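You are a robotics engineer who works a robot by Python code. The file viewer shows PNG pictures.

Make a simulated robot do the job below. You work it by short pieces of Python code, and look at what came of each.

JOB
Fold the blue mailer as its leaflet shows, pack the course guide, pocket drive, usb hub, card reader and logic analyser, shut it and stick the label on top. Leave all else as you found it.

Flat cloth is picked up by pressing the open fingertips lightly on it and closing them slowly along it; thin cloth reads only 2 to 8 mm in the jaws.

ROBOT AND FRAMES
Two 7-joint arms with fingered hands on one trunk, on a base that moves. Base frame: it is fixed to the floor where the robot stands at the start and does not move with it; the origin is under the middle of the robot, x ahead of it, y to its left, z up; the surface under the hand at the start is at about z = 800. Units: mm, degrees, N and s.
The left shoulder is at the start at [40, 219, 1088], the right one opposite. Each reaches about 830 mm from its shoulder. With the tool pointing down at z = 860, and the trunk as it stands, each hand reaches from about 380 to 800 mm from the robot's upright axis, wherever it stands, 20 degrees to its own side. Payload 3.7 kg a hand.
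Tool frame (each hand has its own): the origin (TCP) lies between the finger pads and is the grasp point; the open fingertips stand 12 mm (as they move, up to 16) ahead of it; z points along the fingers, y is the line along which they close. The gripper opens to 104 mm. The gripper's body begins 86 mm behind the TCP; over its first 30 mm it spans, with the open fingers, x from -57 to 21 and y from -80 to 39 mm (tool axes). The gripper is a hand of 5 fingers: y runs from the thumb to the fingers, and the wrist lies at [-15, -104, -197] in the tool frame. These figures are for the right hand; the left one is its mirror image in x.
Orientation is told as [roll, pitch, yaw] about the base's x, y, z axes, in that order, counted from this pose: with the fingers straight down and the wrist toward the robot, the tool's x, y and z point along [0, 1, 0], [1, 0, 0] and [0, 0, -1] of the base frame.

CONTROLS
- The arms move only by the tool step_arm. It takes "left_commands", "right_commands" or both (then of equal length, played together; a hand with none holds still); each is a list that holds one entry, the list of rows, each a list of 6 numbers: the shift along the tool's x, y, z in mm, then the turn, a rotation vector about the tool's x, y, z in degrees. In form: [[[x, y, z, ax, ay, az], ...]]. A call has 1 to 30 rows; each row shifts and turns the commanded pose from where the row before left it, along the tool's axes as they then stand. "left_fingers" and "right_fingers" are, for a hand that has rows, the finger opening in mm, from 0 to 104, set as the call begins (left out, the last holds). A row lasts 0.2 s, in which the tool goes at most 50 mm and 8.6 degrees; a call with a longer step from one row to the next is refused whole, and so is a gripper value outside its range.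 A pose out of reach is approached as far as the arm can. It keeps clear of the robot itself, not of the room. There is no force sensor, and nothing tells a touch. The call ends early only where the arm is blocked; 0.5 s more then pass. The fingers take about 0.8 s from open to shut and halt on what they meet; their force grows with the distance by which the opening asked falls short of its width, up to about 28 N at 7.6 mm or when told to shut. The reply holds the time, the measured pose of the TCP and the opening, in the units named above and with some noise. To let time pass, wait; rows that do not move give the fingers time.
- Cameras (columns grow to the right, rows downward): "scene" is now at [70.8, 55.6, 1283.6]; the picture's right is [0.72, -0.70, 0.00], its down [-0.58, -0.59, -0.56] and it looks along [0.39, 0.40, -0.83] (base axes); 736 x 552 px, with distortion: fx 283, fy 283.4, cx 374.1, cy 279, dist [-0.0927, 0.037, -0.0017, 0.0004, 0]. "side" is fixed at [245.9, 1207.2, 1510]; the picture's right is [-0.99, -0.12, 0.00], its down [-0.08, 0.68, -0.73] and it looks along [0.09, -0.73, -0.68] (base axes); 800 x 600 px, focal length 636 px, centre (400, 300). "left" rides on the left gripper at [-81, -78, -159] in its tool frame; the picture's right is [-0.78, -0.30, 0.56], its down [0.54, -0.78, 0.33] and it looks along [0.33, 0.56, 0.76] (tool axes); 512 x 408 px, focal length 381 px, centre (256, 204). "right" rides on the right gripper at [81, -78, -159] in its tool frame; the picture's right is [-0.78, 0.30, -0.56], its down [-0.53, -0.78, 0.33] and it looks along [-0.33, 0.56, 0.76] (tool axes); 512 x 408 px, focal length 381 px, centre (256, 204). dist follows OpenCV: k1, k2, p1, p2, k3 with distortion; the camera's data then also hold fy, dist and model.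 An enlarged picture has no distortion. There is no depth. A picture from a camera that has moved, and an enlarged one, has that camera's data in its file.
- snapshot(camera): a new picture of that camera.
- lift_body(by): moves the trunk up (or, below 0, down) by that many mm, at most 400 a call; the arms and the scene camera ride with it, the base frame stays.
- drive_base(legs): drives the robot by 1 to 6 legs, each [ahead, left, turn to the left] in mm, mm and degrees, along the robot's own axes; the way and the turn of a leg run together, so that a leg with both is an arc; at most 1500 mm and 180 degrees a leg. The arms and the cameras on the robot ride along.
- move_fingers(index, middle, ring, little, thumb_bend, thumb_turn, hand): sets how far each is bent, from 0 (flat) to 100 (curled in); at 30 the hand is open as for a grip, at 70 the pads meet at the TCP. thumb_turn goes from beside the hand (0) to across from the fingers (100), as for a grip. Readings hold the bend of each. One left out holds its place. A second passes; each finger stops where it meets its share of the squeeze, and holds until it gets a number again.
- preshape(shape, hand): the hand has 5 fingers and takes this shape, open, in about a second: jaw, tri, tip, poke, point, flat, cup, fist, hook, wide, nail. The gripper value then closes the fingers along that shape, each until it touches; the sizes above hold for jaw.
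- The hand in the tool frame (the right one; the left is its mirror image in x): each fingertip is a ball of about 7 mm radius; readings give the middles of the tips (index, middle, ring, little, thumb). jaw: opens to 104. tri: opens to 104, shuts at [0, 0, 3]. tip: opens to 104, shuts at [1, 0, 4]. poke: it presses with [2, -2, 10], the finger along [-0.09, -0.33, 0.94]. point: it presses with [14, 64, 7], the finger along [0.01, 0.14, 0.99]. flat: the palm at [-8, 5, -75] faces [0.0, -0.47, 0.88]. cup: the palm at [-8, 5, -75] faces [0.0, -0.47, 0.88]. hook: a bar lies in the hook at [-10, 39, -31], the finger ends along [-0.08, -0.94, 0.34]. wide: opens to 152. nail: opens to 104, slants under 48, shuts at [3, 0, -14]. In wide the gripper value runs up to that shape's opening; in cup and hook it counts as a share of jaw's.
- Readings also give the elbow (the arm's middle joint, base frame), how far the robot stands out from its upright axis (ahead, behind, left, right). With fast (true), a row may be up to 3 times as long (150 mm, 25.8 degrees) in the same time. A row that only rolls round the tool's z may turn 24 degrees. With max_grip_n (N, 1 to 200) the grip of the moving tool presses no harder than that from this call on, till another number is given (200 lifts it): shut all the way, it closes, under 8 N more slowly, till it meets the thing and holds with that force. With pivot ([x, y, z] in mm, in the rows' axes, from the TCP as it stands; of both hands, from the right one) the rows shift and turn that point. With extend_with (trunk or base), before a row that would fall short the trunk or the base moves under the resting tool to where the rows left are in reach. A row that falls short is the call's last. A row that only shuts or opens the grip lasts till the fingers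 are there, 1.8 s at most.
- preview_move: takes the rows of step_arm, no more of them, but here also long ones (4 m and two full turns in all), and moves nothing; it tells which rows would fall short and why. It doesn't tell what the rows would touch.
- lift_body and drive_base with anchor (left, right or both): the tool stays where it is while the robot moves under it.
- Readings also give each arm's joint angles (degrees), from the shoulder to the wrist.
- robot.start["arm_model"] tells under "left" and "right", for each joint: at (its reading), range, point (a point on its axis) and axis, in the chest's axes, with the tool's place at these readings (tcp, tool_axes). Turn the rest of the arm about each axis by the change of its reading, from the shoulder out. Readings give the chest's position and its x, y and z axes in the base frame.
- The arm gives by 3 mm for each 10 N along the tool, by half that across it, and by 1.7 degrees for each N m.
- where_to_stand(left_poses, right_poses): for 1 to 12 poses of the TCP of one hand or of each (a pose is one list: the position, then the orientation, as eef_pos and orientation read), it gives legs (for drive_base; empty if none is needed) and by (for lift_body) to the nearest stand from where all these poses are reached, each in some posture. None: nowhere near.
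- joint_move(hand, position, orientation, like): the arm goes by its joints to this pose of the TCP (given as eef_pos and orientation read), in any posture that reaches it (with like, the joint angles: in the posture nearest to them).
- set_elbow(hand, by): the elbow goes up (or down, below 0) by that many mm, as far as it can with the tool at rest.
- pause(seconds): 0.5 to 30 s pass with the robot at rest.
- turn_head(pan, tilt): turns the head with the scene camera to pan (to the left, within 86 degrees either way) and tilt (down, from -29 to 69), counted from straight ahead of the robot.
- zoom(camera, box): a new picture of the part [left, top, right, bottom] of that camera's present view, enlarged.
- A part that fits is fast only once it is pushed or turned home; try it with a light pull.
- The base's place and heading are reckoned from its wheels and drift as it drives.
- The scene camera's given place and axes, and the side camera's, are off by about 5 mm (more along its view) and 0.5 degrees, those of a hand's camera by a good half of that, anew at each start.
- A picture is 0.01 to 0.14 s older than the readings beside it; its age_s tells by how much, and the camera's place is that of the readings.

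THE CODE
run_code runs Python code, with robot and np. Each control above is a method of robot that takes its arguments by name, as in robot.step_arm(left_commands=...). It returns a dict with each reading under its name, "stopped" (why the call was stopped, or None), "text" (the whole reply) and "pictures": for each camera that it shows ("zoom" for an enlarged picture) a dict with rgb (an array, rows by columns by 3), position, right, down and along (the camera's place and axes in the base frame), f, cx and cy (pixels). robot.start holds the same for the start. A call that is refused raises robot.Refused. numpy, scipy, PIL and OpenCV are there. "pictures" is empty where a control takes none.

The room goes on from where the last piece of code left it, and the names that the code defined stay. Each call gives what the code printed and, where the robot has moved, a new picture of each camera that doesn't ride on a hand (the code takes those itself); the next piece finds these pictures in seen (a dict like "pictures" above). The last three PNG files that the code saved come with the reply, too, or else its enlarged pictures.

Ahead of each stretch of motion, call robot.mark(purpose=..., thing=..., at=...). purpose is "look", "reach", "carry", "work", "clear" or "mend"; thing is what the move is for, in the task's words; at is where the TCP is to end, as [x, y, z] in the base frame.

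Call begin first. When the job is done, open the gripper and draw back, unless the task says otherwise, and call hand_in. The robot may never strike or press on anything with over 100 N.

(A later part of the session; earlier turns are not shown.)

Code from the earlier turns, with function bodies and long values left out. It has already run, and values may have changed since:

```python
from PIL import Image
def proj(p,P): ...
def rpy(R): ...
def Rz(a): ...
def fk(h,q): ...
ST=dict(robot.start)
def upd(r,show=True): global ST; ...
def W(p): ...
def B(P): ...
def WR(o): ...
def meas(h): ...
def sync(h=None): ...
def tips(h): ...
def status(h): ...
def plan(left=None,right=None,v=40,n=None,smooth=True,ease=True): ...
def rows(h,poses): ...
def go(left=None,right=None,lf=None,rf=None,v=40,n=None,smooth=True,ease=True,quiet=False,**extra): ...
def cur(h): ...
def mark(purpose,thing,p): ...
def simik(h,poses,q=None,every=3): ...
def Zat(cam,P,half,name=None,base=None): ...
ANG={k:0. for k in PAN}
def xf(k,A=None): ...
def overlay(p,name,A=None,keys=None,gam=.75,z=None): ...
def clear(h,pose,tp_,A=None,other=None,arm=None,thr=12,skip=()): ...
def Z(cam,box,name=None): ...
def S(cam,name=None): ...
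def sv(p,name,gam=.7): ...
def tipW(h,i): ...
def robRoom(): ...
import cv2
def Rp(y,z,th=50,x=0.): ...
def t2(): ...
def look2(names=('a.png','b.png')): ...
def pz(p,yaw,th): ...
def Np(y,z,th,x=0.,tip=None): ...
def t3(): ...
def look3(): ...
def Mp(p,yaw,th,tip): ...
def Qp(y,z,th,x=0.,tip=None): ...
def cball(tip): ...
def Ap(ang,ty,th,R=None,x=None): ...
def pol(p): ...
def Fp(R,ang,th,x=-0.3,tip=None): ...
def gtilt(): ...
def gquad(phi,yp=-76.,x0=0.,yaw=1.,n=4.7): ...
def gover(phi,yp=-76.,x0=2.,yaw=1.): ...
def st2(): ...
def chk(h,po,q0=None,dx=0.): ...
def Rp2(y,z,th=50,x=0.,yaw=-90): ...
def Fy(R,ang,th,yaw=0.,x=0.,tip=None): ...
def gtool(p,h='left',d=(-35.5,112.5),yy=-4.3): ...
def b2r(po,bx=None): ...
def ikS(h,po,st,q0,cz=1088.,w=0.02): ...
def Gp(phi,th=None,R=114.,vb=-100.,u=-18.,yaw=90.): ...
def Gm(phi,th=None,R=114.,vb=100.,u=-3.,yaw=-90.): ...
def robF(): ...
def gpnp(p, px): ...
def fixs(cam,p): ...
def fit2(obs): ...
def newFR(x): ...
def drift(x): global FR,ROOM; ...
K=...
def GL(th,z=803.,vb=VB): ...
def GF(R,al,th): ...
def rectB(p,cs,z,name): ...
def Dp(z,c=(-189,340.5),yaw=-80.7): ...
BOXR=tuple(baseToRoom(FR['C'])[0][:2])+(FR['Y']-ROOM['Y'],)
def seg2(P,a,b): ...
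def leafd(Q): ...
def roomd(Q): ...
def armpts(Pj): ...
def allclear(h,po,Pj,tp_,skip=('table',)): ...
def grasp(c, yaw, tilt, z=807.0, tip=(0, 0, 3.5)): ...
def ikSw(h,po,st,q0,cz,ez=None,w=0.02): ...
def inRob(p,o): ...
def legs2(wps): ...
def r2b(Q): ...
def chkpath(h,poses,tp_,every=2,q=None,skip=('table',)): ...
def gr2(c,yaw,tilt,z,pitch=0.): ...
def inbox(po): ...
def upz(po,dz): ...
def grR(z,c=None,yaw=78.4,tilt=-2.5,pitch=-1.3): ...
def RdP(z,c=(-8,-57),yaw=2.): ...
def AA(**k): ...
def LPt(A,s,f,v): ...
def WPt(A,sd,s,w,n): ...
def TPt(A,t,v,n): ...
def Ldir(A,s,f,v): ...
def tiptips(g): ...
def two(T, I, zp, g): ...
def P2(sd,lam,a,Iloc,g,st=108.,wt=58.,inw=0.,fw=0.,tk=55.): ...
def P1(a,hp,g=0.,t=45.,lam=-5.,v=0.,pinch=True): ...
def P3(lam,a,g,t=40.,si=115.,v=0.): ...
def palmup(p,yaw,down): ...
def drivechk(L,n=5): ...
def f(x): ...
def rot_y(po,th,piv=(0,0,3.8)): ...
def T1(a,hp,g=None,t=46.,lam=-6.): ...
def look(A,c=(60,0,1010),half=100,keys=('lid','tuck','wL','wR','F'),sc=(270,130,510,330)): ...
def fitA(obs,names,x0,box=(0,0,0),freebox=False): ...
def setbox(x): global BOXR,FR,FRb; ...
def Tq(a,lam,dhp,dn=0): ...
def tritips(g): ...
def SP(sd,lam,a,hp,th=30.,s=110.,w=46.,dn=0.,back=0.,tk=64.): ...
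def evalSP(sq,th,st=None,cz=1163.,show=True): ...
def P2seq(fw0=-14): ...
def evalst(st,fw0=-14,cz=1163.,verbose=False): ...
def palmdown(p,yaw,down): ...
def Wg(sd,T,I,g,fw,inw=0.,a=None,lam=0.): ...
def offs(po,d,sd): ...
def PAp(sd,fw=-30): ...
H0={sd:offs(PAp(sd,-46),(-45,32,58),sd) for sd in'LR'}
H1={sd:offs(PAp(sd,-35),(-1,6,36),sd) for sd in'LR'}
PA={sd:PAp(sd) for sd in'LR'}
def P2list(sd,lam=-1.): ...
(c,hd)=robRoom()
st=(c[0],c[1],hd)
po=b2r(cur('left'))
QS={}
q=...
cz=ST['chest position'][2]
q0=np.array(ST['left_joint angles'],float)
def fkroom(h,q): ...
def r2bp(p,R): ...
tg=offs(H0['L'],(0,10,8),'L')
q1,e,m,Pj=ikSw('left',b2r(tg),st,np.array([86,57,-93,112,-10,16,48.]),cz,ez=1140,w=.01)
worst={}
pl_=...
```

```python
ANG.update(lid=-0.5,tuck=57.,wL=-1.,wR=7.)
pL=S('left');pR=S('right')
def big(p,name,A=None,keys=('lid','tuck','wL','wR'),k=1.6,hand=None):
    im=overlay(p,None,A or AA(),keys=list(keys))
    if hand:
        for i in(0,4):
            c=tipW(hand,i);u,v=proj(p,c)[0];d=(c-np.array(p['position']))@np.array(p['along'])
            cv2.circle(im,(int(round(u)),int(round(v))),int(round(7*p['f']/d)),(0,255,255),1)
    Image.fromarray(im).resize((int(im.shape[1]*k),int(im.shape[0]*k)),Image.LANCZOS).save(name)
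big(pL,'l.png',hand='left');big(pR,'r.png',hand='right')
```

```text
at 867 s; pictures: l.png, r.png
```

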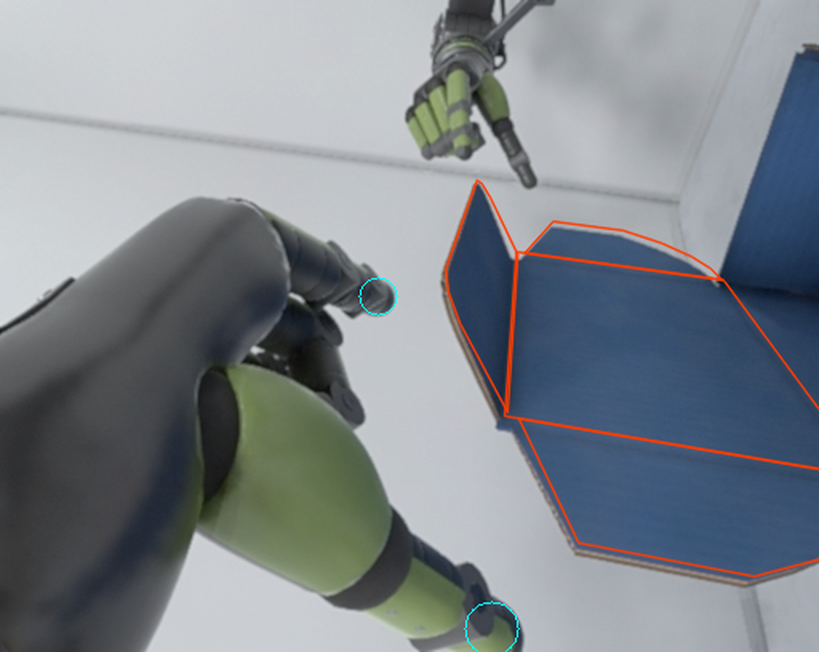

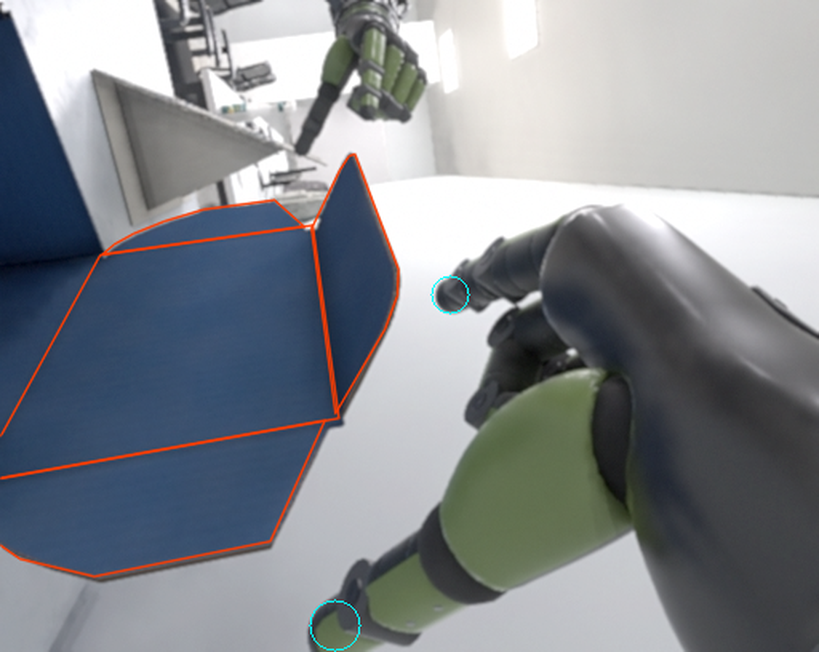

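```python
OFF={'L':np.array([2.,0,0]),'R':np.array([0.,0,0])}
def ofs(sd,po): return po[0]+OFF[sd],po[1]
H1={sd:ofs(sd,offs(PAp(sd,-35),(-1,6,36),sd)) for sd in'LR'};PA={sd:ofs(sd,PAp(sd)) for sd in'LR'}
mark('reach','blue mailer wings',PA['L'][0])
go(left=[H1['L'],PA['L']],right=[H1['R'],PA['R']],lf=54,rf=54,v=22)
def onw(h,sd,A):
    R_,tt=xf('w'+sd,A);t=((tips(h)[[0,4]]-tt)@R_-[158.7,0,801.5]);t[:,1]=np.abs(t[:,1])-114.5;print(h,'index(s,w,n)',t[0].round(1),'thumb',t[1].round(1))
onw('left','L',AA());onw('right','R',AA())
pL=S('left');pR=S('right');big(pL,'l.png',hand='left');big(pR,'r.png',hand='right')
zs=Zat('side',W([80,0,1000]),110);overlay(zs,'a.png',AA(),keys=['wL','wR'])
```

```text
left: tcp[  83.3  155.8 1003.4] rpy[  34.2  -28.7 -119.4] d(meas-cmd)[-0.9 -0.1  0.8] dang[-0.1 -0.2  0.3] gap 52.5 q[ 85.  39. -94.  82. -20.  42.  67.] elbow[-125.  564. 1144.]
   index [  69.4  127.5 1016.8] mid [  79.4  186.9 1039.8] thumb [ 99.  180.9 984.7] | tool [-0.4, 34.0, 3.8] [-0.1, -35.0, 2.6]
right: tcp[  73.6 -153.4 1003.7] rpy[-34.7 -28.9 111.7] d(meas-cmd)[-2.8  2.1  1.1] dang[ 0.2 -0.1 -0. ] gap 53.7 q[  70.   45.  -54.   42.  139.  -98. -120.] elbow[-236. -266. 1098.]
   index [  64.2 -123.5 1017.9] mid [  64.4 -182.5 1040.2] thumb [  85.3 -180.1  984.6] | tool [-0.3, 34.2, 3.5] [0.7, -34.7, 2.7]
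left index(s,w,n) [137.7  12.7  14. ] thumb [106.   66.7 -15.1]
right index(s,w,n) [138.7  11.3  17.8] thumb [105.8  64.8 -10.5]
at 870 s; pictures: scene, side, l.png, r.png, a.png
```

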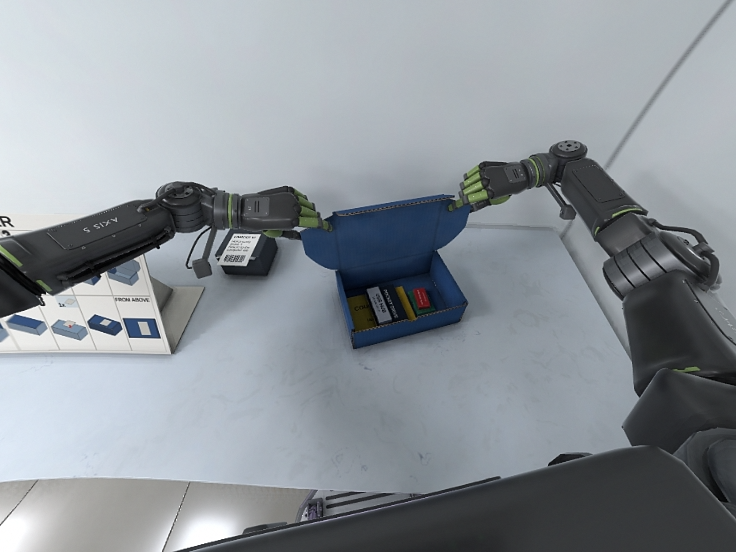

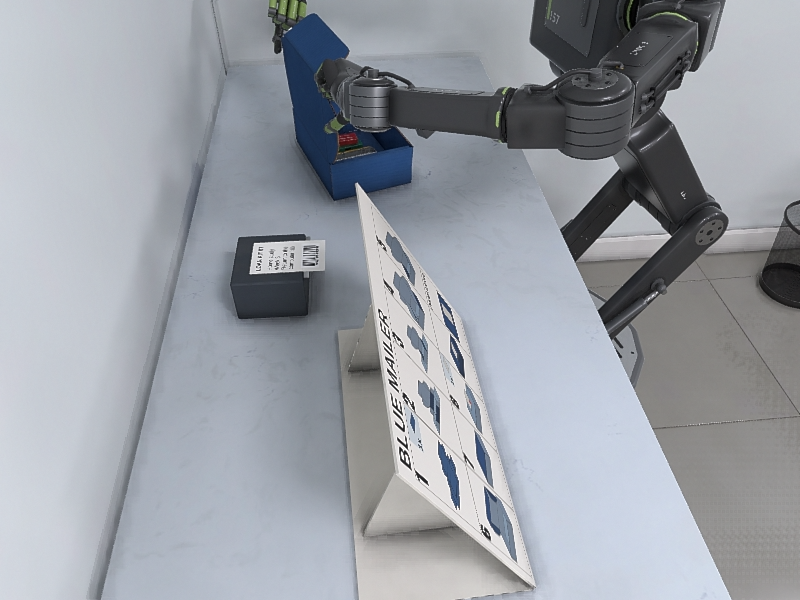

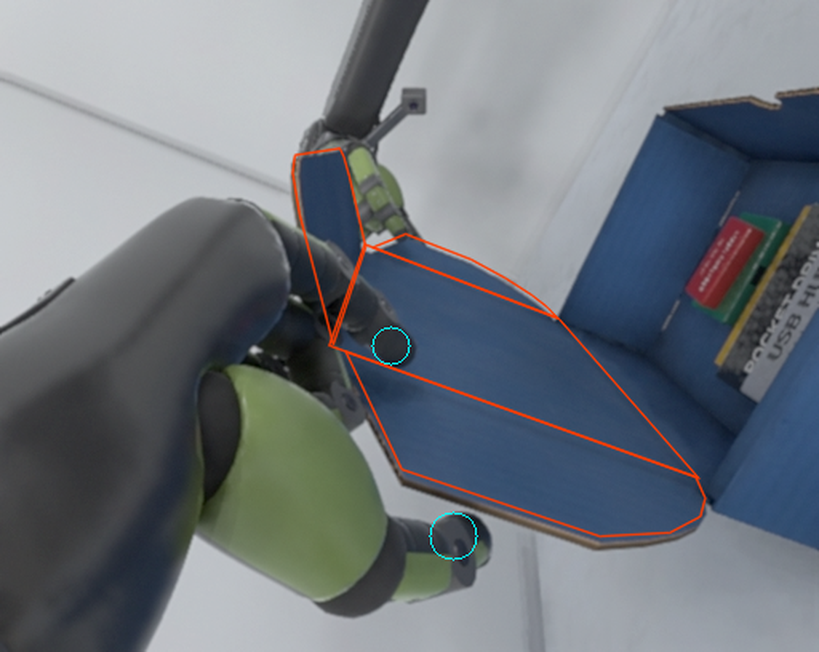

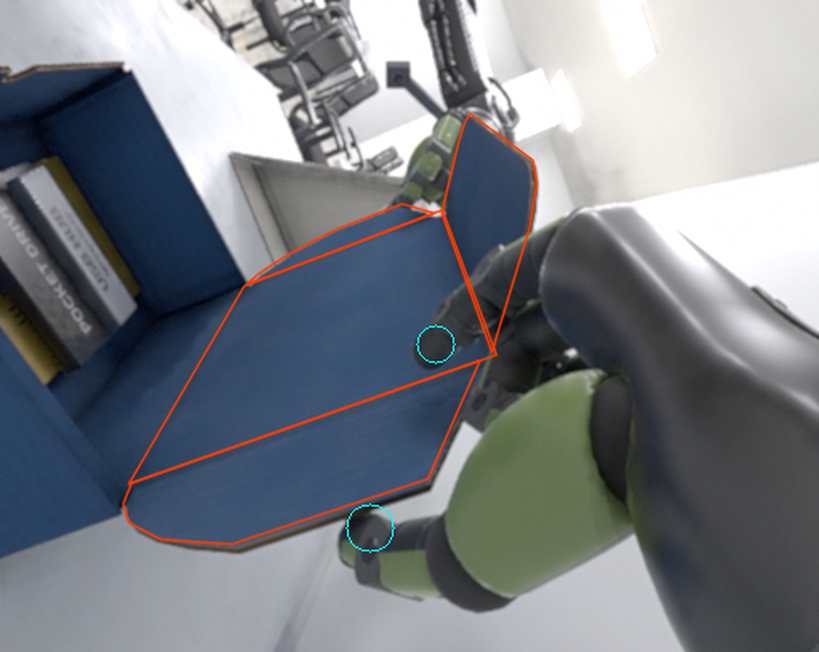

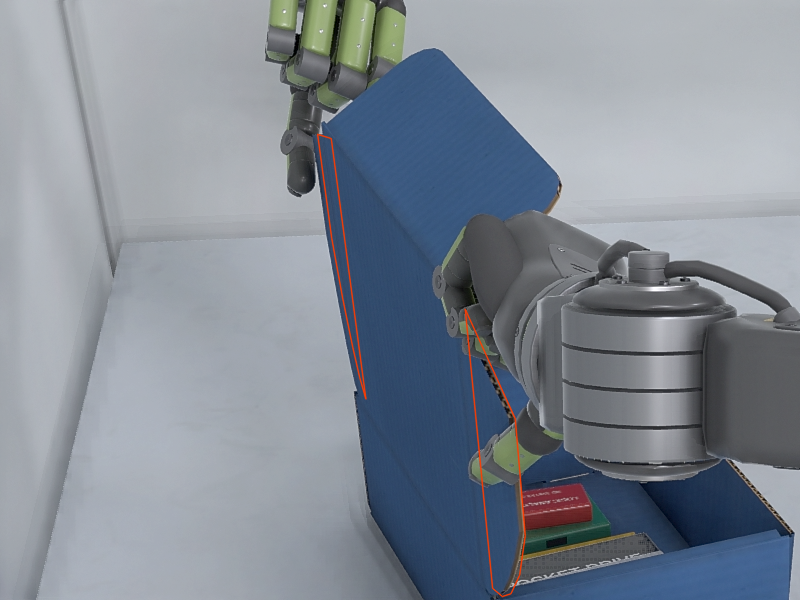

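```python
for a in(50,56):
  for I in[(138,11,8.5),(138,15,8.5),(135,14,8.5),(140,16,8.5)]:
    for fw,inw in[(-6,15),(-15,20),(-15,30),(0,30)]:
        po,A,g=Wg('R',(106,57,-9),I,0,fw,inw,a=a,lam=-.5)
        print(a,I,fw,inw,'g%.0f'%g,'wr',(po[0]+po[1]@[-15,-104,-197]).round(),clear('right',po,tiptips(g),A,thr=6,skip=('table','floor')))
```

```text
50 (138, 11, 8.5) -6 15 g44 wr [ -17. -319. 1112.] {'wR:thumbtip': 0, 'tuck:index': 1, 'wR:index': 1, 'wR:indextip': 1, 'wR:thumb': 2, 'lid:indextip': 6}
50 (138, 11, 8.5) -15 20 g44 wr [ -33. -310. 1114.] {'tuck:index': -1, 'wR:thumbtip': 0, 'wR:indextip': 1, 'wR:index': 2, 'wR:thumb': 2, 'lid:indextip': 6}
50 (138, 11, 8.5) -15 30 g44 wr [ -17. -319. 1112.] {'wR:thumbtip': 0, 'tuck:index': 1, 'wR:index': 1, 'wR:indextip': 1, 'wR:thumb': 2, 'lid:indextip': 6}
50 (138, 11, 8.5) 0 30 g44 wr [  21. -334. 1104.] {'wR:index': 0, 'wR:thumbtip': 0, 'tuck:index': 1, 'wR:indextip': 1, 'wR:thumb': 3, 'lid:index': 4}
50 (138, 15, 8.5) -6 15 g41 wr [ -16. -325. 1105.] {'wR:thumbtip': 0, 'wR:index': 1, 'wR:indextip': 1, 'wR:thumb': 2, 'tuck:index': 4}
50 (138, 15, 8.5) -15 20 g41 wr [ -34. -317. 1106.] {'wR:thumbtip': 0, 'wR:indextip': 1, 'wR:index': 2, 'wR:thumb': 2, 'tuck:index': 3}
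50 (138, 15, 8.5) -15 30 g41 wr [ -18. -324. 1106.] {'wR:thumbtip': 0, 'wR:index': 1, 'wR:indextip': 1, 'wR:thumb': 2, 'tuck:index': 4}
50 (138, 15, 8.5) 0 30 g41 wr [  21. -339. 1098.] {'wR:index': 0, 'wR:thumbtip': 0, 'wR:indextip': 1, 'wR:thumb': 3, 'tuck:index': 5}
50 (135, 14, 8.5) -6 15 g40 wr [ -14. -319. 1115.] {'wR:thumbtip': 0, 'wR:index': 1, 'wR:indextip': 1, 'tuck:index': 2, 'wR:thumb': 2}
50 (135, 14, 8.5) -15 20 g40 wr [ -31. -311. 1116.] {'wR:thumbtip': 0, 'tuck:index': 1, 'wR:indextip': 1, 'wR:index': 2, 'wR:thumb': 2}
50 (135, 14, 8.5) -15 30 g40 wr [ -15. -319. 1115.] {'wR:thumbtip': 0, 'wR:index': 1, 'wR:indextip': 1, 'tuck:index': 2, 'wR:thumb': 2}
50 (135, 14, 8.5) 0 30 g40 wr [  23. -334. 1107.] {'wR:index': 0, 'wR:thumbtip': 0, 'wR:indextip': 1, 'wR:thumb': 3, 'tuck:index': 4}
50 (140, 16, 8.5) -6 15 g41 wr [ -17. -329. 1099.] {'wR:thumbtip': 0, 'wR:index': 1, 'wR:indextip': 1, 'wR:thumb': 2, 'tuck:index': 5}
50 (140, 16, 8.5) -15 20 g41 wr [ -35. -321. 1100.] {'wR:thumbtip': 0, 'wR:indextip': 1, 'wR:index': 2, 'wR:thumb': 2, 'tuck:index': 4}
50 (140, 16, 8.5) -15 30 g41 wr [ -19. -328. 1099.] {'wR:thumbtip': 0, 'wR:index': 1, 'wR:indextip': 1, 'wR:thumb': 2, 'tuck:index': 5}
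50 (140, 16, 8.5) 0 30 g41 wr [  20. -343. 1092.] {'wR:index': 0, 'wR:thumbtip': 0, 'wR:indextip': 1, 'wR:thumb': 3, 'tuck:index': 6}
56 (138, 11, 8.5) -6 15 g44 wr [ -33. -310. 1112.] {'tuck:index': -1, 'wR:thumbtip': 0, 'wR:index': 1, 'wR:indextip': 1, 'wR:thumb': 2, 'lid:index': 6, 'lid:indextip': 6}
56 (138, 11, 8.5) -15 20 g44 wr [ -46. -302. 1113.] {'tuck:index': -2, 'wR:thumbtip': 0, 'wR:index': 1, 'wR:indextip': 1, 'wR:thumb': 2, 'lid:indextip': 6}
56 (138, 11, 8.5) -15 30 g44 wr [ -28. -313. 1111.] {'tuck:index': -1, 'wR:thumbtip': 0, 'wR:index': 1, 'wR:indextip': 1, 'wR:thumb': 2, 'lid:index': 6, 'lid:indextip': 6}
56 (138, 11, 8.5) 0 30 g44 wr [   6. -330. 1102.] {'tuck:index': 0, 'wR:index': 0, 'wR:thumbtip': 0, 'wR:indextip': 1, 'wR:thumb': 3, 'lid:index': 4, 'lid:indextip': 6}
56 (138, 15, 8.5) -6 15 g41 wr [ -33. -316. 1105.] {'wR:thumbtip': 0, 'wR:index': 1, 'wR:indextip': 1, 'tuck:index': 2, 'wR:thumb': 2}
56 (138, 15, 8.5) -15 20 g41 wr [ -47. -308. 1106.] {'wR:thumbtip': 0, 'tuck:index': 1, 'wR:index': 1, 'wR:indextip': 1, 'wR:thumb': 2}
56 (138, 15, 8.5) -15 30 g41 wr [ -29. -318. 1104.] {'wR:thumbtip': 0, 'wR:index': 1, 'wR:indextip': 1, 'tuck:index': 2, 'wR:thumb': 2}
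56 (138, 15, 8.5) 0 30 g41 wr [   7. -335. 1096.] {'wR:index': 0, 'wR:thumbtip': 0, 'wR:indextip': 1, 'tuck:index': 3, 'wR:thumb': 3}
56 (135, 14, 8.5) -6 15 g40 wr [ -30. -310. 1114.] {'tuck:index': 0, 'wR:thumbtip': 0, 'wR:index': 1, 'wR:indextip': 1, 'wR:thumb': 2}
56 (135, 14, 8.5) -15 20 g40 wr [ -44. -302. 1116.] {'tuck:index': -1, 'wR:thumbtip': 0, 'wR:indextip': 1, 'wR:index': 2, 'wR:thumb': 2}
56 (135, 14, 8.5) -15 30 g40 wr [ -26. -313. 1114.] {'tuck:index': 0, 'wR:thumbtip': 0, 'wR:index': 1, 'wR:indextip': 1, 'wR:thumb': 2}
56 (135, 14, 8.5) 0 30 g40 wr [   9. -330. 1104.] {'wR:index': -1, 'wR:thumbtip': 0, 'wR:indextip': 1, 'tuck:index': 3, 'wR:thumb': 3}
56 (140, 16, 8.5) -6 15 g41 wr [ -34. -320. 1098.] {'wR:thumbtip': 0, 'wR:index': 1, 'wR:indextip': 1, 'wR:thumb': 2, 'tuck:index': 3}
56 (140, 16, 8.5) -15 20 g41 wr [ -49. -312. 1100.] {'wR:thumbtip': 0, 'wR:index': 1, 'wR:indextip': 1, 'tuck:index': 2, 'wR:thumb': 2}
56 (140, 16, 8.5) -15 30 g41 wr [ -31. -322. 1098.] {'wR:thumbtip': 0, 'wR:index': 1, 'wR:indextip': 1, 'wR:thumb': 2, 'tuck:index': 3}
56 (140, 16, 8.5) 0 30 g41 wr [   6. -338. 1089.] {'wR:index': 0, 'wR:thumbtip': 0, 'wR:indextip': 1, 'wR:thumb': 3, 'tuck:index': 4}
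at 870 s; pictures: none, as the robot has not moved
```

```python
def SC(sd,a,fw,inw): return ofs(sd,Wg(sd,(106,58.5,-9),(138,16.5,8.5),0,fw,inw,a=a,lam=-.5)[0])
sc=[(6,-30,0),(24,-22,8),(44,-12,20),(63,-6,30)]
print(Wg('L',(106,58.5,-9),(138,16.5,8.5),0,-6,30,a=63)[2])
mark('work','blue mailer wings',SC('L',*sc[-1])[0])
go(left=[SC('L',*k) for k in sc],right=[SC('R',k[0]+(4 if i==0 else 0),*k[1:]) for i,k in enumerate(sc)],lf=41,rf=41,v=28)
A=AA(wL=58,wR=58);onw('left','L',A);onw('right','R',A)
pL=S('left');pR=S('right');big(pL,'l.png',A,hand='left');big(pR,'r.png',A,hand='right')
zc=Z('scene',[270,150,510,350]);overlay(zc,'b.png',A,keys=['lid','tuck','wL','wR','F'])
```

```text
41.02598313737925
left: tcp[  51.7  133.8 1005.3] rpy[-15.6 -34.7 -49.3] d(meas-cmd)[0.5 0.3 1.6] dang[-0.1  0.1 -0.2] gap 38.6 q[  96.   43. -110.  109.    5.   -8.  100.] elbow[-137.  584. 1184.]
   index [  65.7  114.4 1017.5] mid [  49.5  169.9 1040.4] thumb [ 40.6 151.2 987.7] | tool [-1.0, 26.5, 3.9] [3.6, -26.8, 1.9]
right: tcp[  48.1 -133.2 1007.4] rpy[ 15.4 -34.8  49.5] d(meas-cmd)[-1.1  0.3  3.7] dang[ 0.1 -0.1  0.2] gap 38.1 q[ 58.  61. -53.  75. 142. -62. -63.] elbow[-322. -313. 1086.]
   index [  61.8 -114.8 1018.3] mid [  45.  -170.5 1043.4] thumb [  38.  -149.4  990.5] | tool [0.4, 25.0, 4.4] [-3.6, -25.1, 2.3]
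left index(s,w,n) [138.4  14.8   9.3] thumb [108.4  55.2  -8.8]
right index(s,w,n) [139.1  18.3  11.1] thumb [111.1  56.5  -5.8]
at 873 s; pictures: scene, side, l.png, r.png, b.png
```

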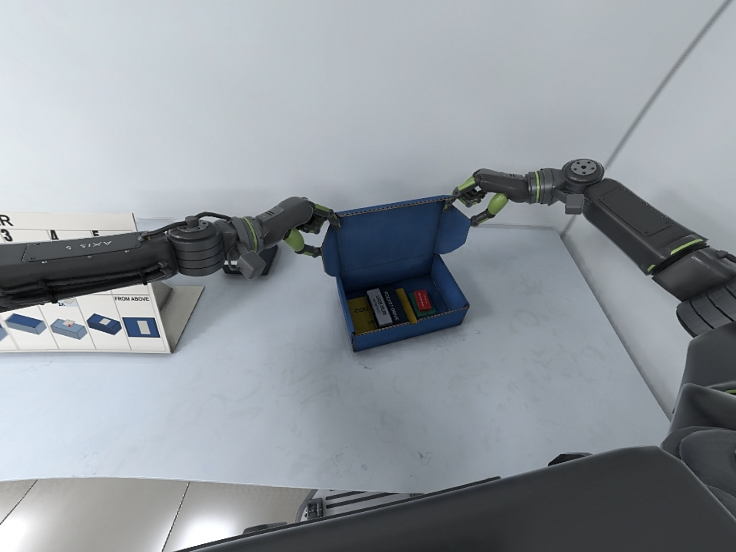

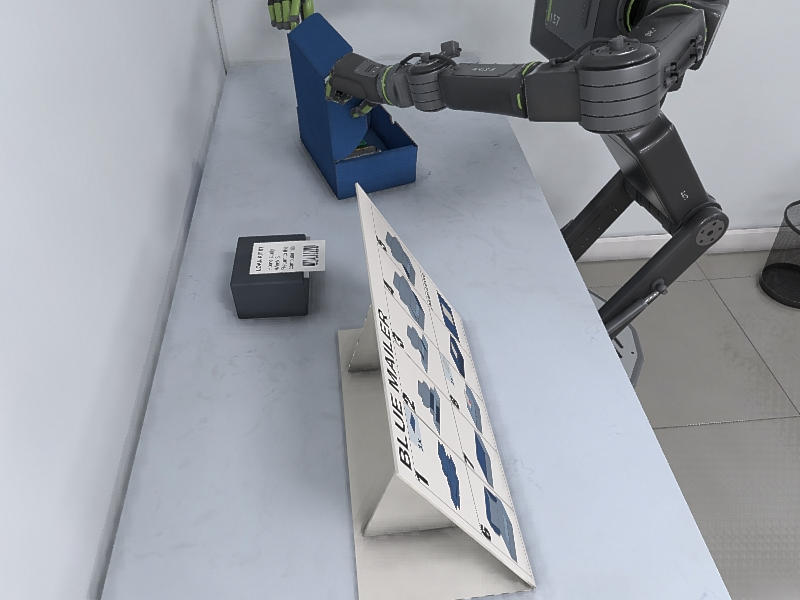

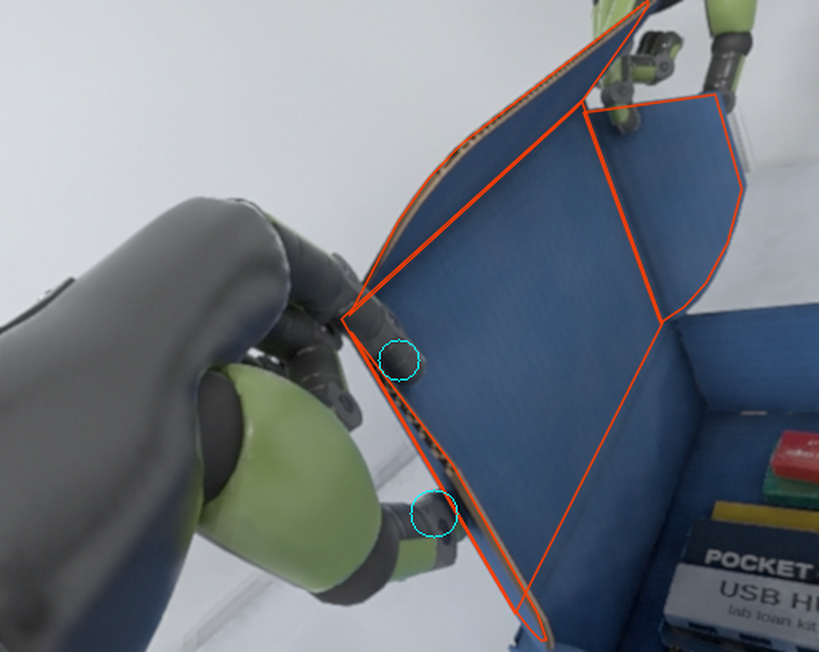

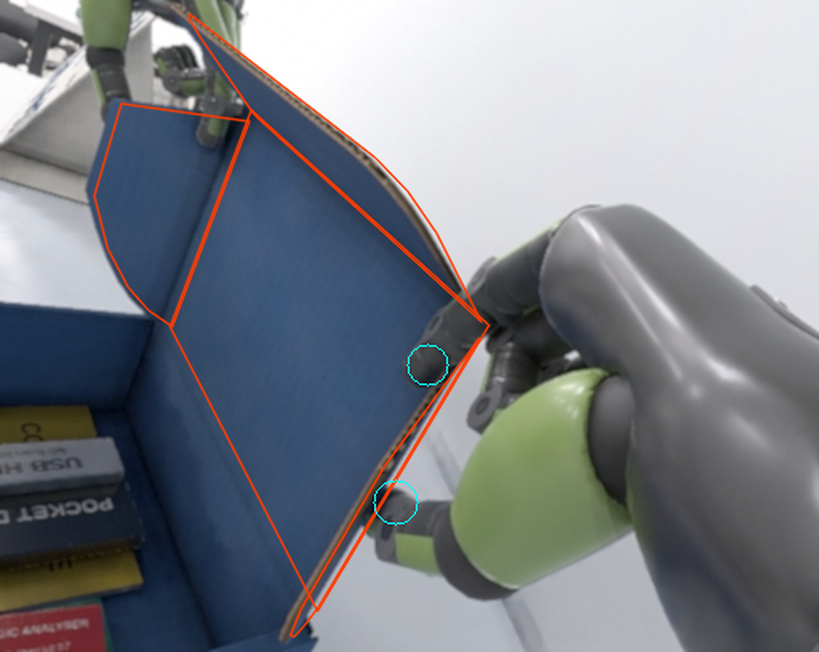

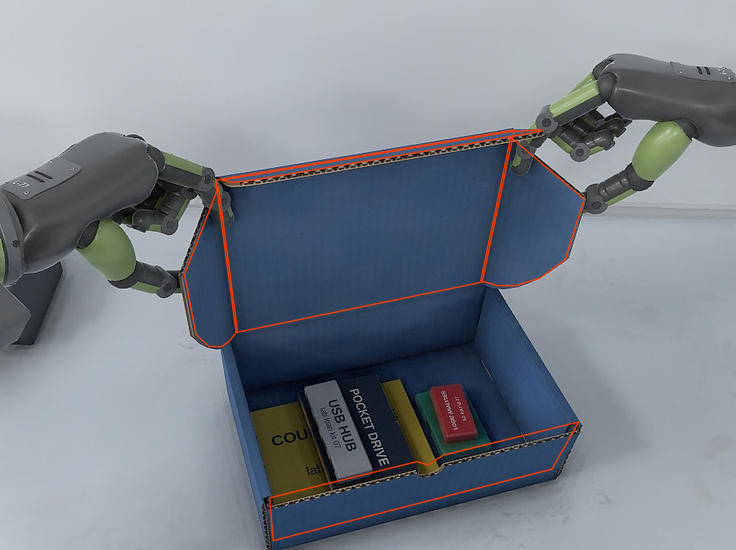

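```python
z1=Z('scene',[325,245,485,365]);sv(z1,'a1.png')
zs=Zat('side',W([40,0,930]),100);sv(zs,'a2.png')
zc=Z('scene',[300,170,500,320]);sv(zc,'a3.png')
```

```text
at 873 s; pictures: a1.png, a2.png, a3.png
```

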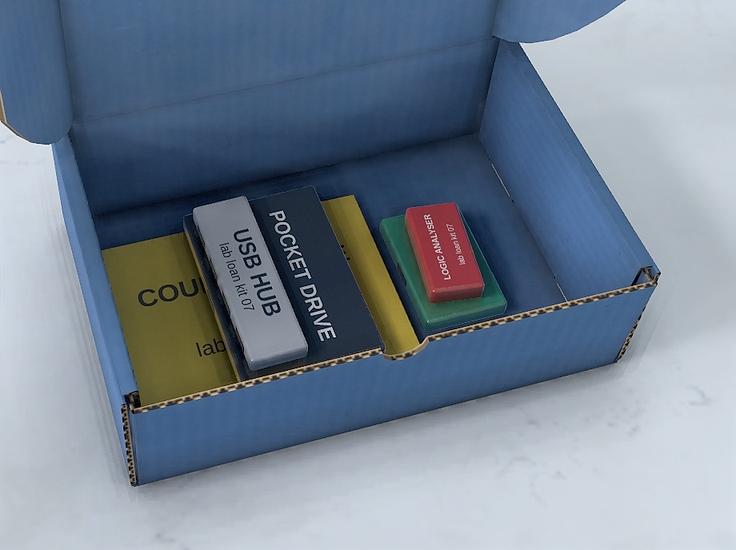

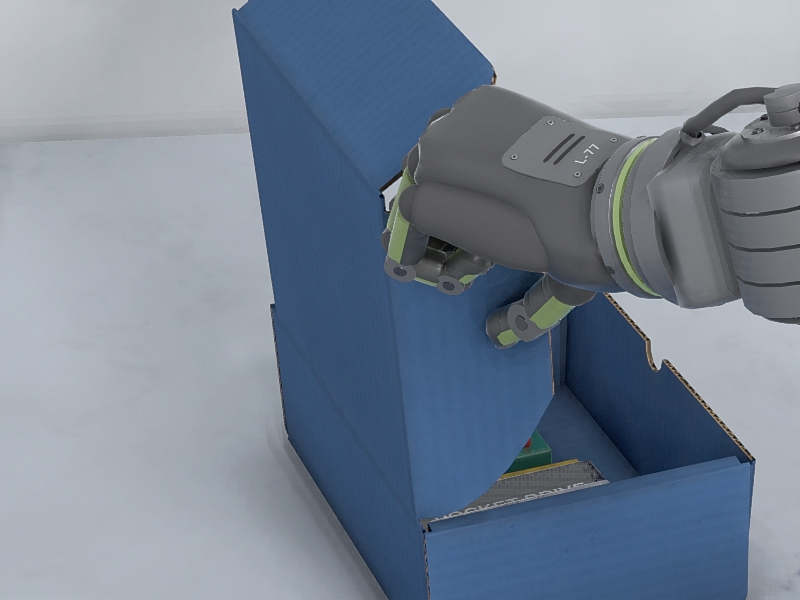

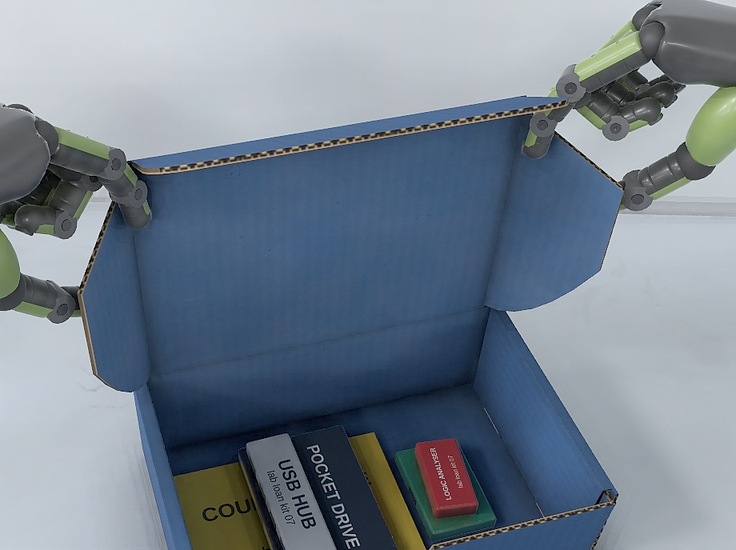

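```python
x=fitA([(z1,(133,486),K['bFL']),(z1,(617,362),K['bFR']),(z1,(479,132),K['iBR']),(zs,(272,305),K['tBR']),(zs,(288,438),(82.8,-128,800)),(zs,(424,530),K['tBL']),
(zc,(80,289),('wL',287,184)),(zc,(94,373),('wL',227,184)),(zc,(622,186),('wR',287,-184)),(zc,(601,269),('wR',227,-184)),(zs,(553,394),('wL',227,184)),(zs,(233,10),('lid',319,-114.5,800)),(zs,(381,193),('lid',319,114.5,800)),(zs,(494,72),('tuck',381,103))],['lid','tuck','wL','wR'],[-3,57,60,60],freebox=True)
setbox(x[4:]);ANG.update(lid=float(x[0]),wL=float(x[2]),wR=float(x[3]));onw('left','L',AA());onw('right','R',AA());status('left');status('right')
```

```text
['lid', 'tuck', 'wL', 'wR'] [-1.6 54.9 58.1 53.6 -7.5  2.3 -0.1] res [-1.2  2.   2.4  0.6 -0.1  0.2 -1.9 -0.7 -1.9  0.7  0.8  3.5 -0.7  4.   0.6  3.4  3.4  2.   1.   1.8  1.1  2.9 -1.8  0.2 -1.4  1.9 -5.6  4.8]
box in room [ 52.8 -75.5  17.4]
left index(s,w,n) [138.3   9.6   8.7] thumb [107.8  49.5  -9.7]
right index(s,w,n) [138.9  14.8   7.7] thumb [110.4  53.7  -6.6]
left: tcp[  59.1  131.5 1005.3] rpy[-15.6 -34.7 -49.3] d(meas-cmd)[0.5 0.3 1.6] dang[-0.1  0.1 -0.2] gap 38.6 q[  96.   43. -110.  109.    5.   -8.  100.] elbow[-131.  581. 1184.]
   index [  73.   112.2 1017.5] mid [  56.8  167.6 1040.4] thumb [ 48.  148.9 987.7] | tool [-1.0, 26.5, 3.9] [3.6, -26.8, 1.9]
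right: tcp[  55.7 -135.5 1007.4] rpy[ 15.4 -34.8  49.5] d(meas-cmd)[-1.1  0.3  3.7] dang[ 0.1 -0.1  0.2] gap 38.1 q[ 58.  61. -53.  75. 142. -62. -63.] elbow[-314. -316. 1085.]
   index [  69.4 -117.1 1018.3] mid [  52.7 -172.8 1043.4] thumb [  45.6 -151.7  990.5] | tool [0.4, 25.0, 4.4] [-3.6, -25.1, 2.3]
at 873 s; pictures: none, as the robot has not moved
```

```python
LAM=-2.;GH=53.
TW={'L':(108,50.5),'R':(108.5,53)}
def HP(sd,a,f,dv,inw,fw,lam=LAM,g=GH,nT=-8.):
    A=AA(lid=lam,wL=a,wR=a);sg=1 if sd=='L' else -1
    T=WPt(A,sd,*TW[sd],nT);I0=LPt(A,TW[sd][0],f,sg*(114.5+dv));ds=np.sqrt(max((g+14.6)**2-np.sum((I0-T)**2),0))
    I=LPt(A,TW[sd][0]+ds,f,sg*(114.5+dv));zp=Ldir(A,-1,np.tan(np.radians(fw)),-sg*np.tan(np.radians(inw)))
    return two(T,I,zp,g),A,TW[sd][0]+ds
hop=[(62,15,2,36,-4),(66,7,13,40,-2),(73,-5,13,40,0),(83,-12,3,38,0),(92,-11,-8,36,0),(99,-10,-13,35,0)]
for sd,h in(('L','left'),('R','right')):
    po=cur(h);print(h,'now wr',(po[0]+po[1]@[15 if sd=='L' else -15,-104,-197]).round(),rpy(po[1]).round(),clear(h,(B(meas(h)[0]),po[1]),tiptips(39),AA(),thr=6,skip=('table','floor')))
    for k in hop:
        po,A,s_=HP(sd,*k);print(k,'s%.0f'%s_,'wr',(po[0]+po[1]@[15 if sd=='L' else -15,-104,-197]).round(),rpy(po[1]).round(),clear(h,po,tiptips(GH),A,thr=6,skip=('table','floor')))
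```

```text
left now wr [ -16.  320. 1097.] [-15. -35. -49.] {'wL:thumbtip': -3, 'tuck:index': -1, 'wL:index': -1, 'wL:thumb': 0, 'wL:indextip': 0, 'lid:index': 3, 'lid:indextip': 4}
(62, 15, 2, 36, -4) s163 wr [ -12.  345. 1035.] [-25. -54. -46.] {'tuck:indextip': -1, 'wL:thumbtip': -1, 'tuck:index': 2, 'wL:thumb': 3}
(66, 7, 13, 40, -2) s163 wr [ -45.  334. 1015.] [-43. -53. -21.] {'wL:thumbtip': -1, 'wL:thumb': 2}
(73, -5, 13, 40, 0) s151 wr [ -69.  309. 1051.] [-44. -38. -10.] {'wL:thumbtip': -1, 'wL:thumb': 2, 'wL:indextip': 5, 'lid:indextip': 6}
(83, -12, 3, 38, 0) s135 wr [ -56.  284. 1100.] [-39. -21. -10.] {'wL:thumbtip': -1, 'wL:thumb': 2, 'lid:indextip': 4, 'wL:indextip': 5}
(92, -11, -8, 36, 0) s132 wr [ -48.  273. 1112.] [-36. -18. -13.] {'wL:thumbtip': -1, 'lid:indextip': 3, 'wL:thumb': 3, 'lid:index': 4}
(99, -10, -13, 35, 0) s134 wr [ -56.  264. 1109.] [-35. -20. -12.] {'wL:thumbtip': -1, 'lid:indextip': 2, 'lid:index': 3, 'tuck:index': 4, 'wL:thumb': 4, 'wL:index': 5}
right now wr [ -17. -324. 1097.] [ 15. -35.  49.] {'wR:thumbtip': -6, 'wR:thumb': -3, 'wR:index': -1, 'wR:indextip': 0, 'tuck:index': 3}
(62, 15, 2, 36, -4) s162 wr [ -15. -343. 1044.] [ 25. -51.  45.] {'wR:thumbtip': -1, 'tuck:indextip': 0, 'tuck:index': 2, 'wR:thumb': 3}
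(66, 7, 13, 40, -2) s162 wr [ -48. -334. 1024.] [ 42. -50.  22.] {'wR:thumbtip': -1, 'wR:thumb': 2}
(73, -5, 13, 40, 0) s149 wr [ -68. -307. 1062.] [ 43. -34.  10.] {'wR:thumbtip': -1, 'wR:thumb': 2, 'wR:indextip': 5, 'lid:indextip': 6}
(83, -12, 3, 38, 0) s128 wr [ -47. -280. 1115.] [ 38. -15.  10.] {'wR:thumbtip': -1, 'wR:thumb': 2, 'lid:indextip': 4, 'wR:indextip': 5}
(92, -11, -8, 36, 0) s124 wr [ -37. -267. 1127.] [ 36. -11.  12.] {'wR:thumbtip': -1, 'lid:indextip': 3, 'wR:thumb': 3, 'lid:index': 5}
(99, -10, -13, 35, 0) s128 wr [ -48. -259. 1122.] [ 35. -14.  11.] {'wR:thumbtip': -1, 'lid:indextip': 2, 'wR:thumb': 3, 'lid:index': 4}
at 873 s; pictures: none, as the robot has not moved
```

```python
hopA=[(62,16.5,1,34,-5),(65,17,8,38,-4),(69,7,14,40,-2)]
PSA={sd:[HP(sd,*k,g=45,nT=-6.5) for k in hopA] for sd in'LR'}
for sd,h in(('L','left'),('R','right')):
    for po,A,s_ in PSA[sd]: print('s%.0f'%s_,(po[0]-cur(h)[0]).round(1),rpy(po[1]).round(),clear(h,po,tiptips(45),A,thr=6,skip=('table','floor')))
mark('work','blue mailer wings',PSA['L'][-1][0][0])
go(left=[p[0] for p in PSA['L']],right=[p[0] for p in PSA['R']],lf=45,rf=45,v=28)
A=AA(wL=67,wR=67);onw('left','L',A);onw('right','R',A)
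pL=S('left');pR=S('right');big(pL,'l.png',A,hand='left');big(pR,'r.png',A,hand='right')
zc=Z('scene',[270,150,510,350]);overlay(zc,'b.png',A,keys=['lid','tuck','wL','wR','F'])
```

```text
s154 [-1.7  0.8  9.1] [-22. -49. -47.] {'wL:thumbtip': -2, 'wL:thumb': 1, 'tuck:index': 2, 'wL:indextip': 2, 'tuck:indextip': 5}
s158 [-2.7  3.4 10.7] [-33. -55. -35.] {'wL:thumbtip': -2, 'wL:thumb': 1, 'wL:indextip': 5}
s153 [1.  4.8 8.1] [-44. -47. -14.] {'wL:thumbtip': -2, 'wL:thumb': 0, 'wL:indextip': 3}
s152 [-1.   3.3  8.7] [ 22. -46.  46.] {'wR:thumbtip': -2, 'wR:thumb': 1, 'wR:indextip': 1, 'tuck:index': 2}
s157 [-2.1  0.7 10.5] [ 33. -52.  34.] {'wR:thumbtip': -2, 'wR:thumb': 1, 'wR:indextip': 4}
s151 [ 1.6 -0.6  7.6] [ 43. -44.  15.] {'wR:thumbtip': -2, 'wR:thumb': 0, 'wR:indextip': 2}
left: tcp[  60.6  137.9 1012. ] rpy[-44.1 -46.8 -14.2] d(meas-cmd)[1.  1.9 0.3] dang[0.1 0.  0.4] gap 46.7 q[ 41.  41. -58. 115. -11. -19.  94.] elbow[-200.  584.  984.]
   index [  81.5  130.  1031.2] mid [  48.6  181.2 1028.1] thumb [ 38.2 140.9 985.5] | tool [0.3, 29.3, 4.0] [-0.6, -34.6, 3.1]
right: tcp[  57.6 -137.2 1013.3] rpy[ 43.3 -43.8  14.4] d(meas-cmd)[-0.9 -0.8  2.1] dang[ 0.3 -0.2 -0.2] gap 45.8 q[ 27.  56. -19.  84. 142. -48. -50.] elbow[-362. -303. 1011.]
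   index [  79.5 -128.5 1032.6] mid [  45.7 -180.7 1030.8] thumb [  36.8 -141.   990.5] | tool [0.6, 30.2, 3.7] [-0.2, -31.0, 2.4]
left index(s,w,n) [152.3  10.3 -12.4] thumb [105.3  53.2  -6.1]
right index(s,w,n) [153.5  11.7 -10.2] thumb [110.2  54.6  -5.6]
at 876 s; pictures: scene, side, l.png, r.png, b.png
```

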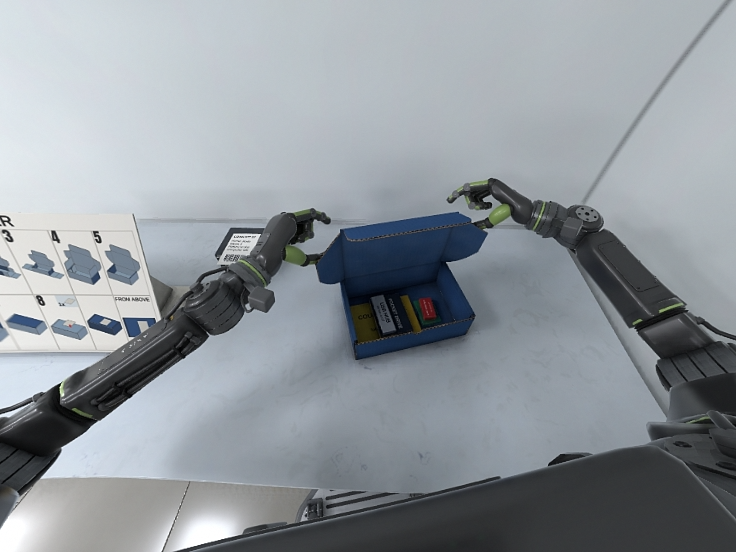

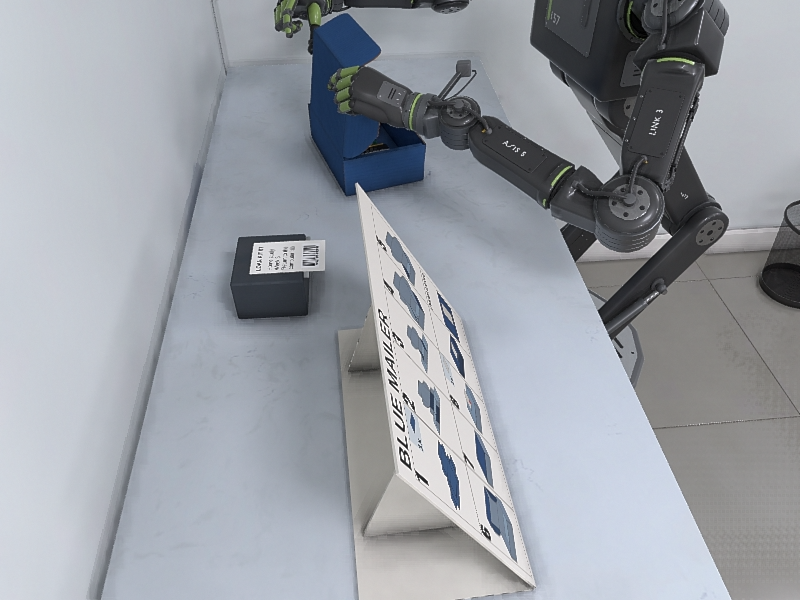

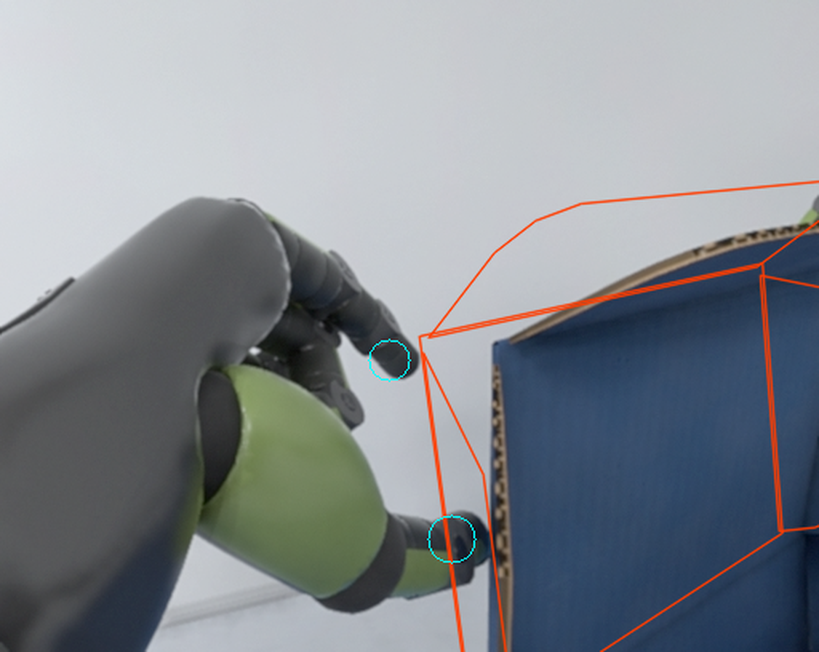

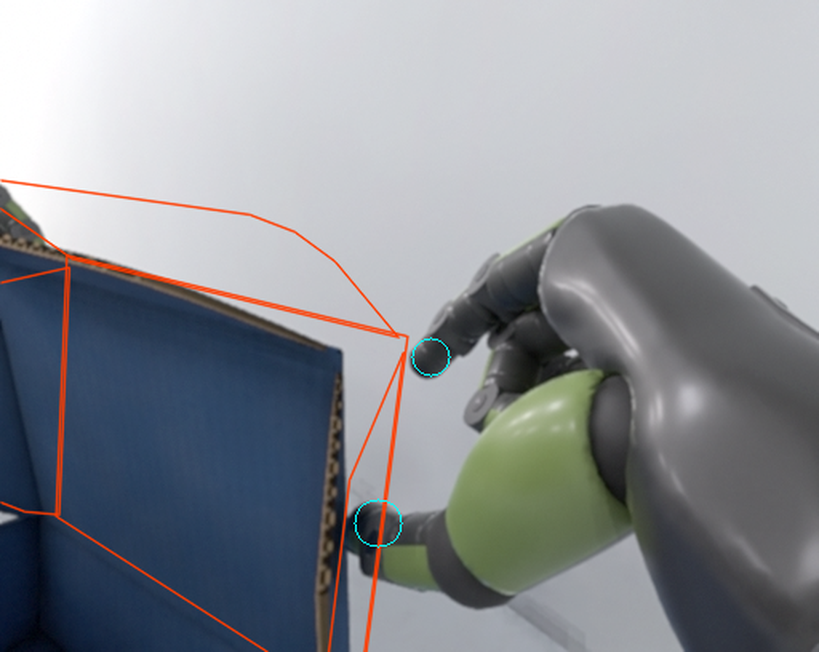

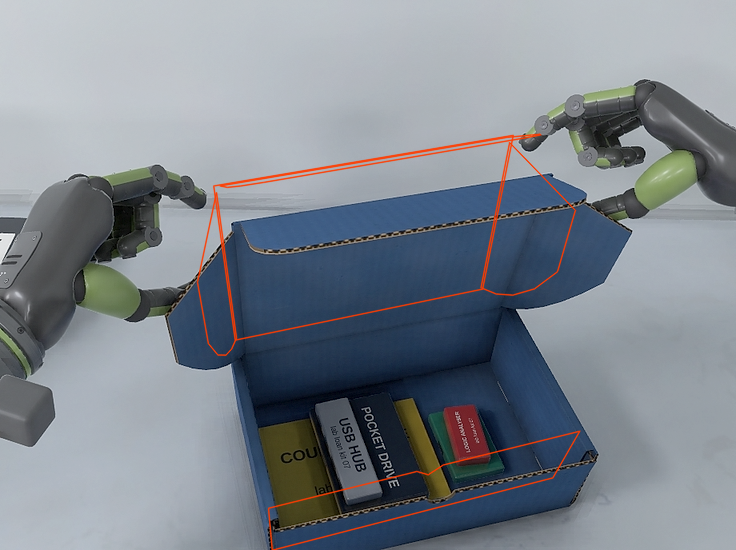

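```python
z1=Z('scene',[330,250,490,370]);sv(z1,'a1.png')
zs=Zat('side',W([10,0,930]),110);sv(zs,'a2.png')
zc=Z('scene',[300,170,500,320]);sv(zc,'a3.png')
```

```text
at 876 s; pictures: a1.png, a2.png, a3.png
```

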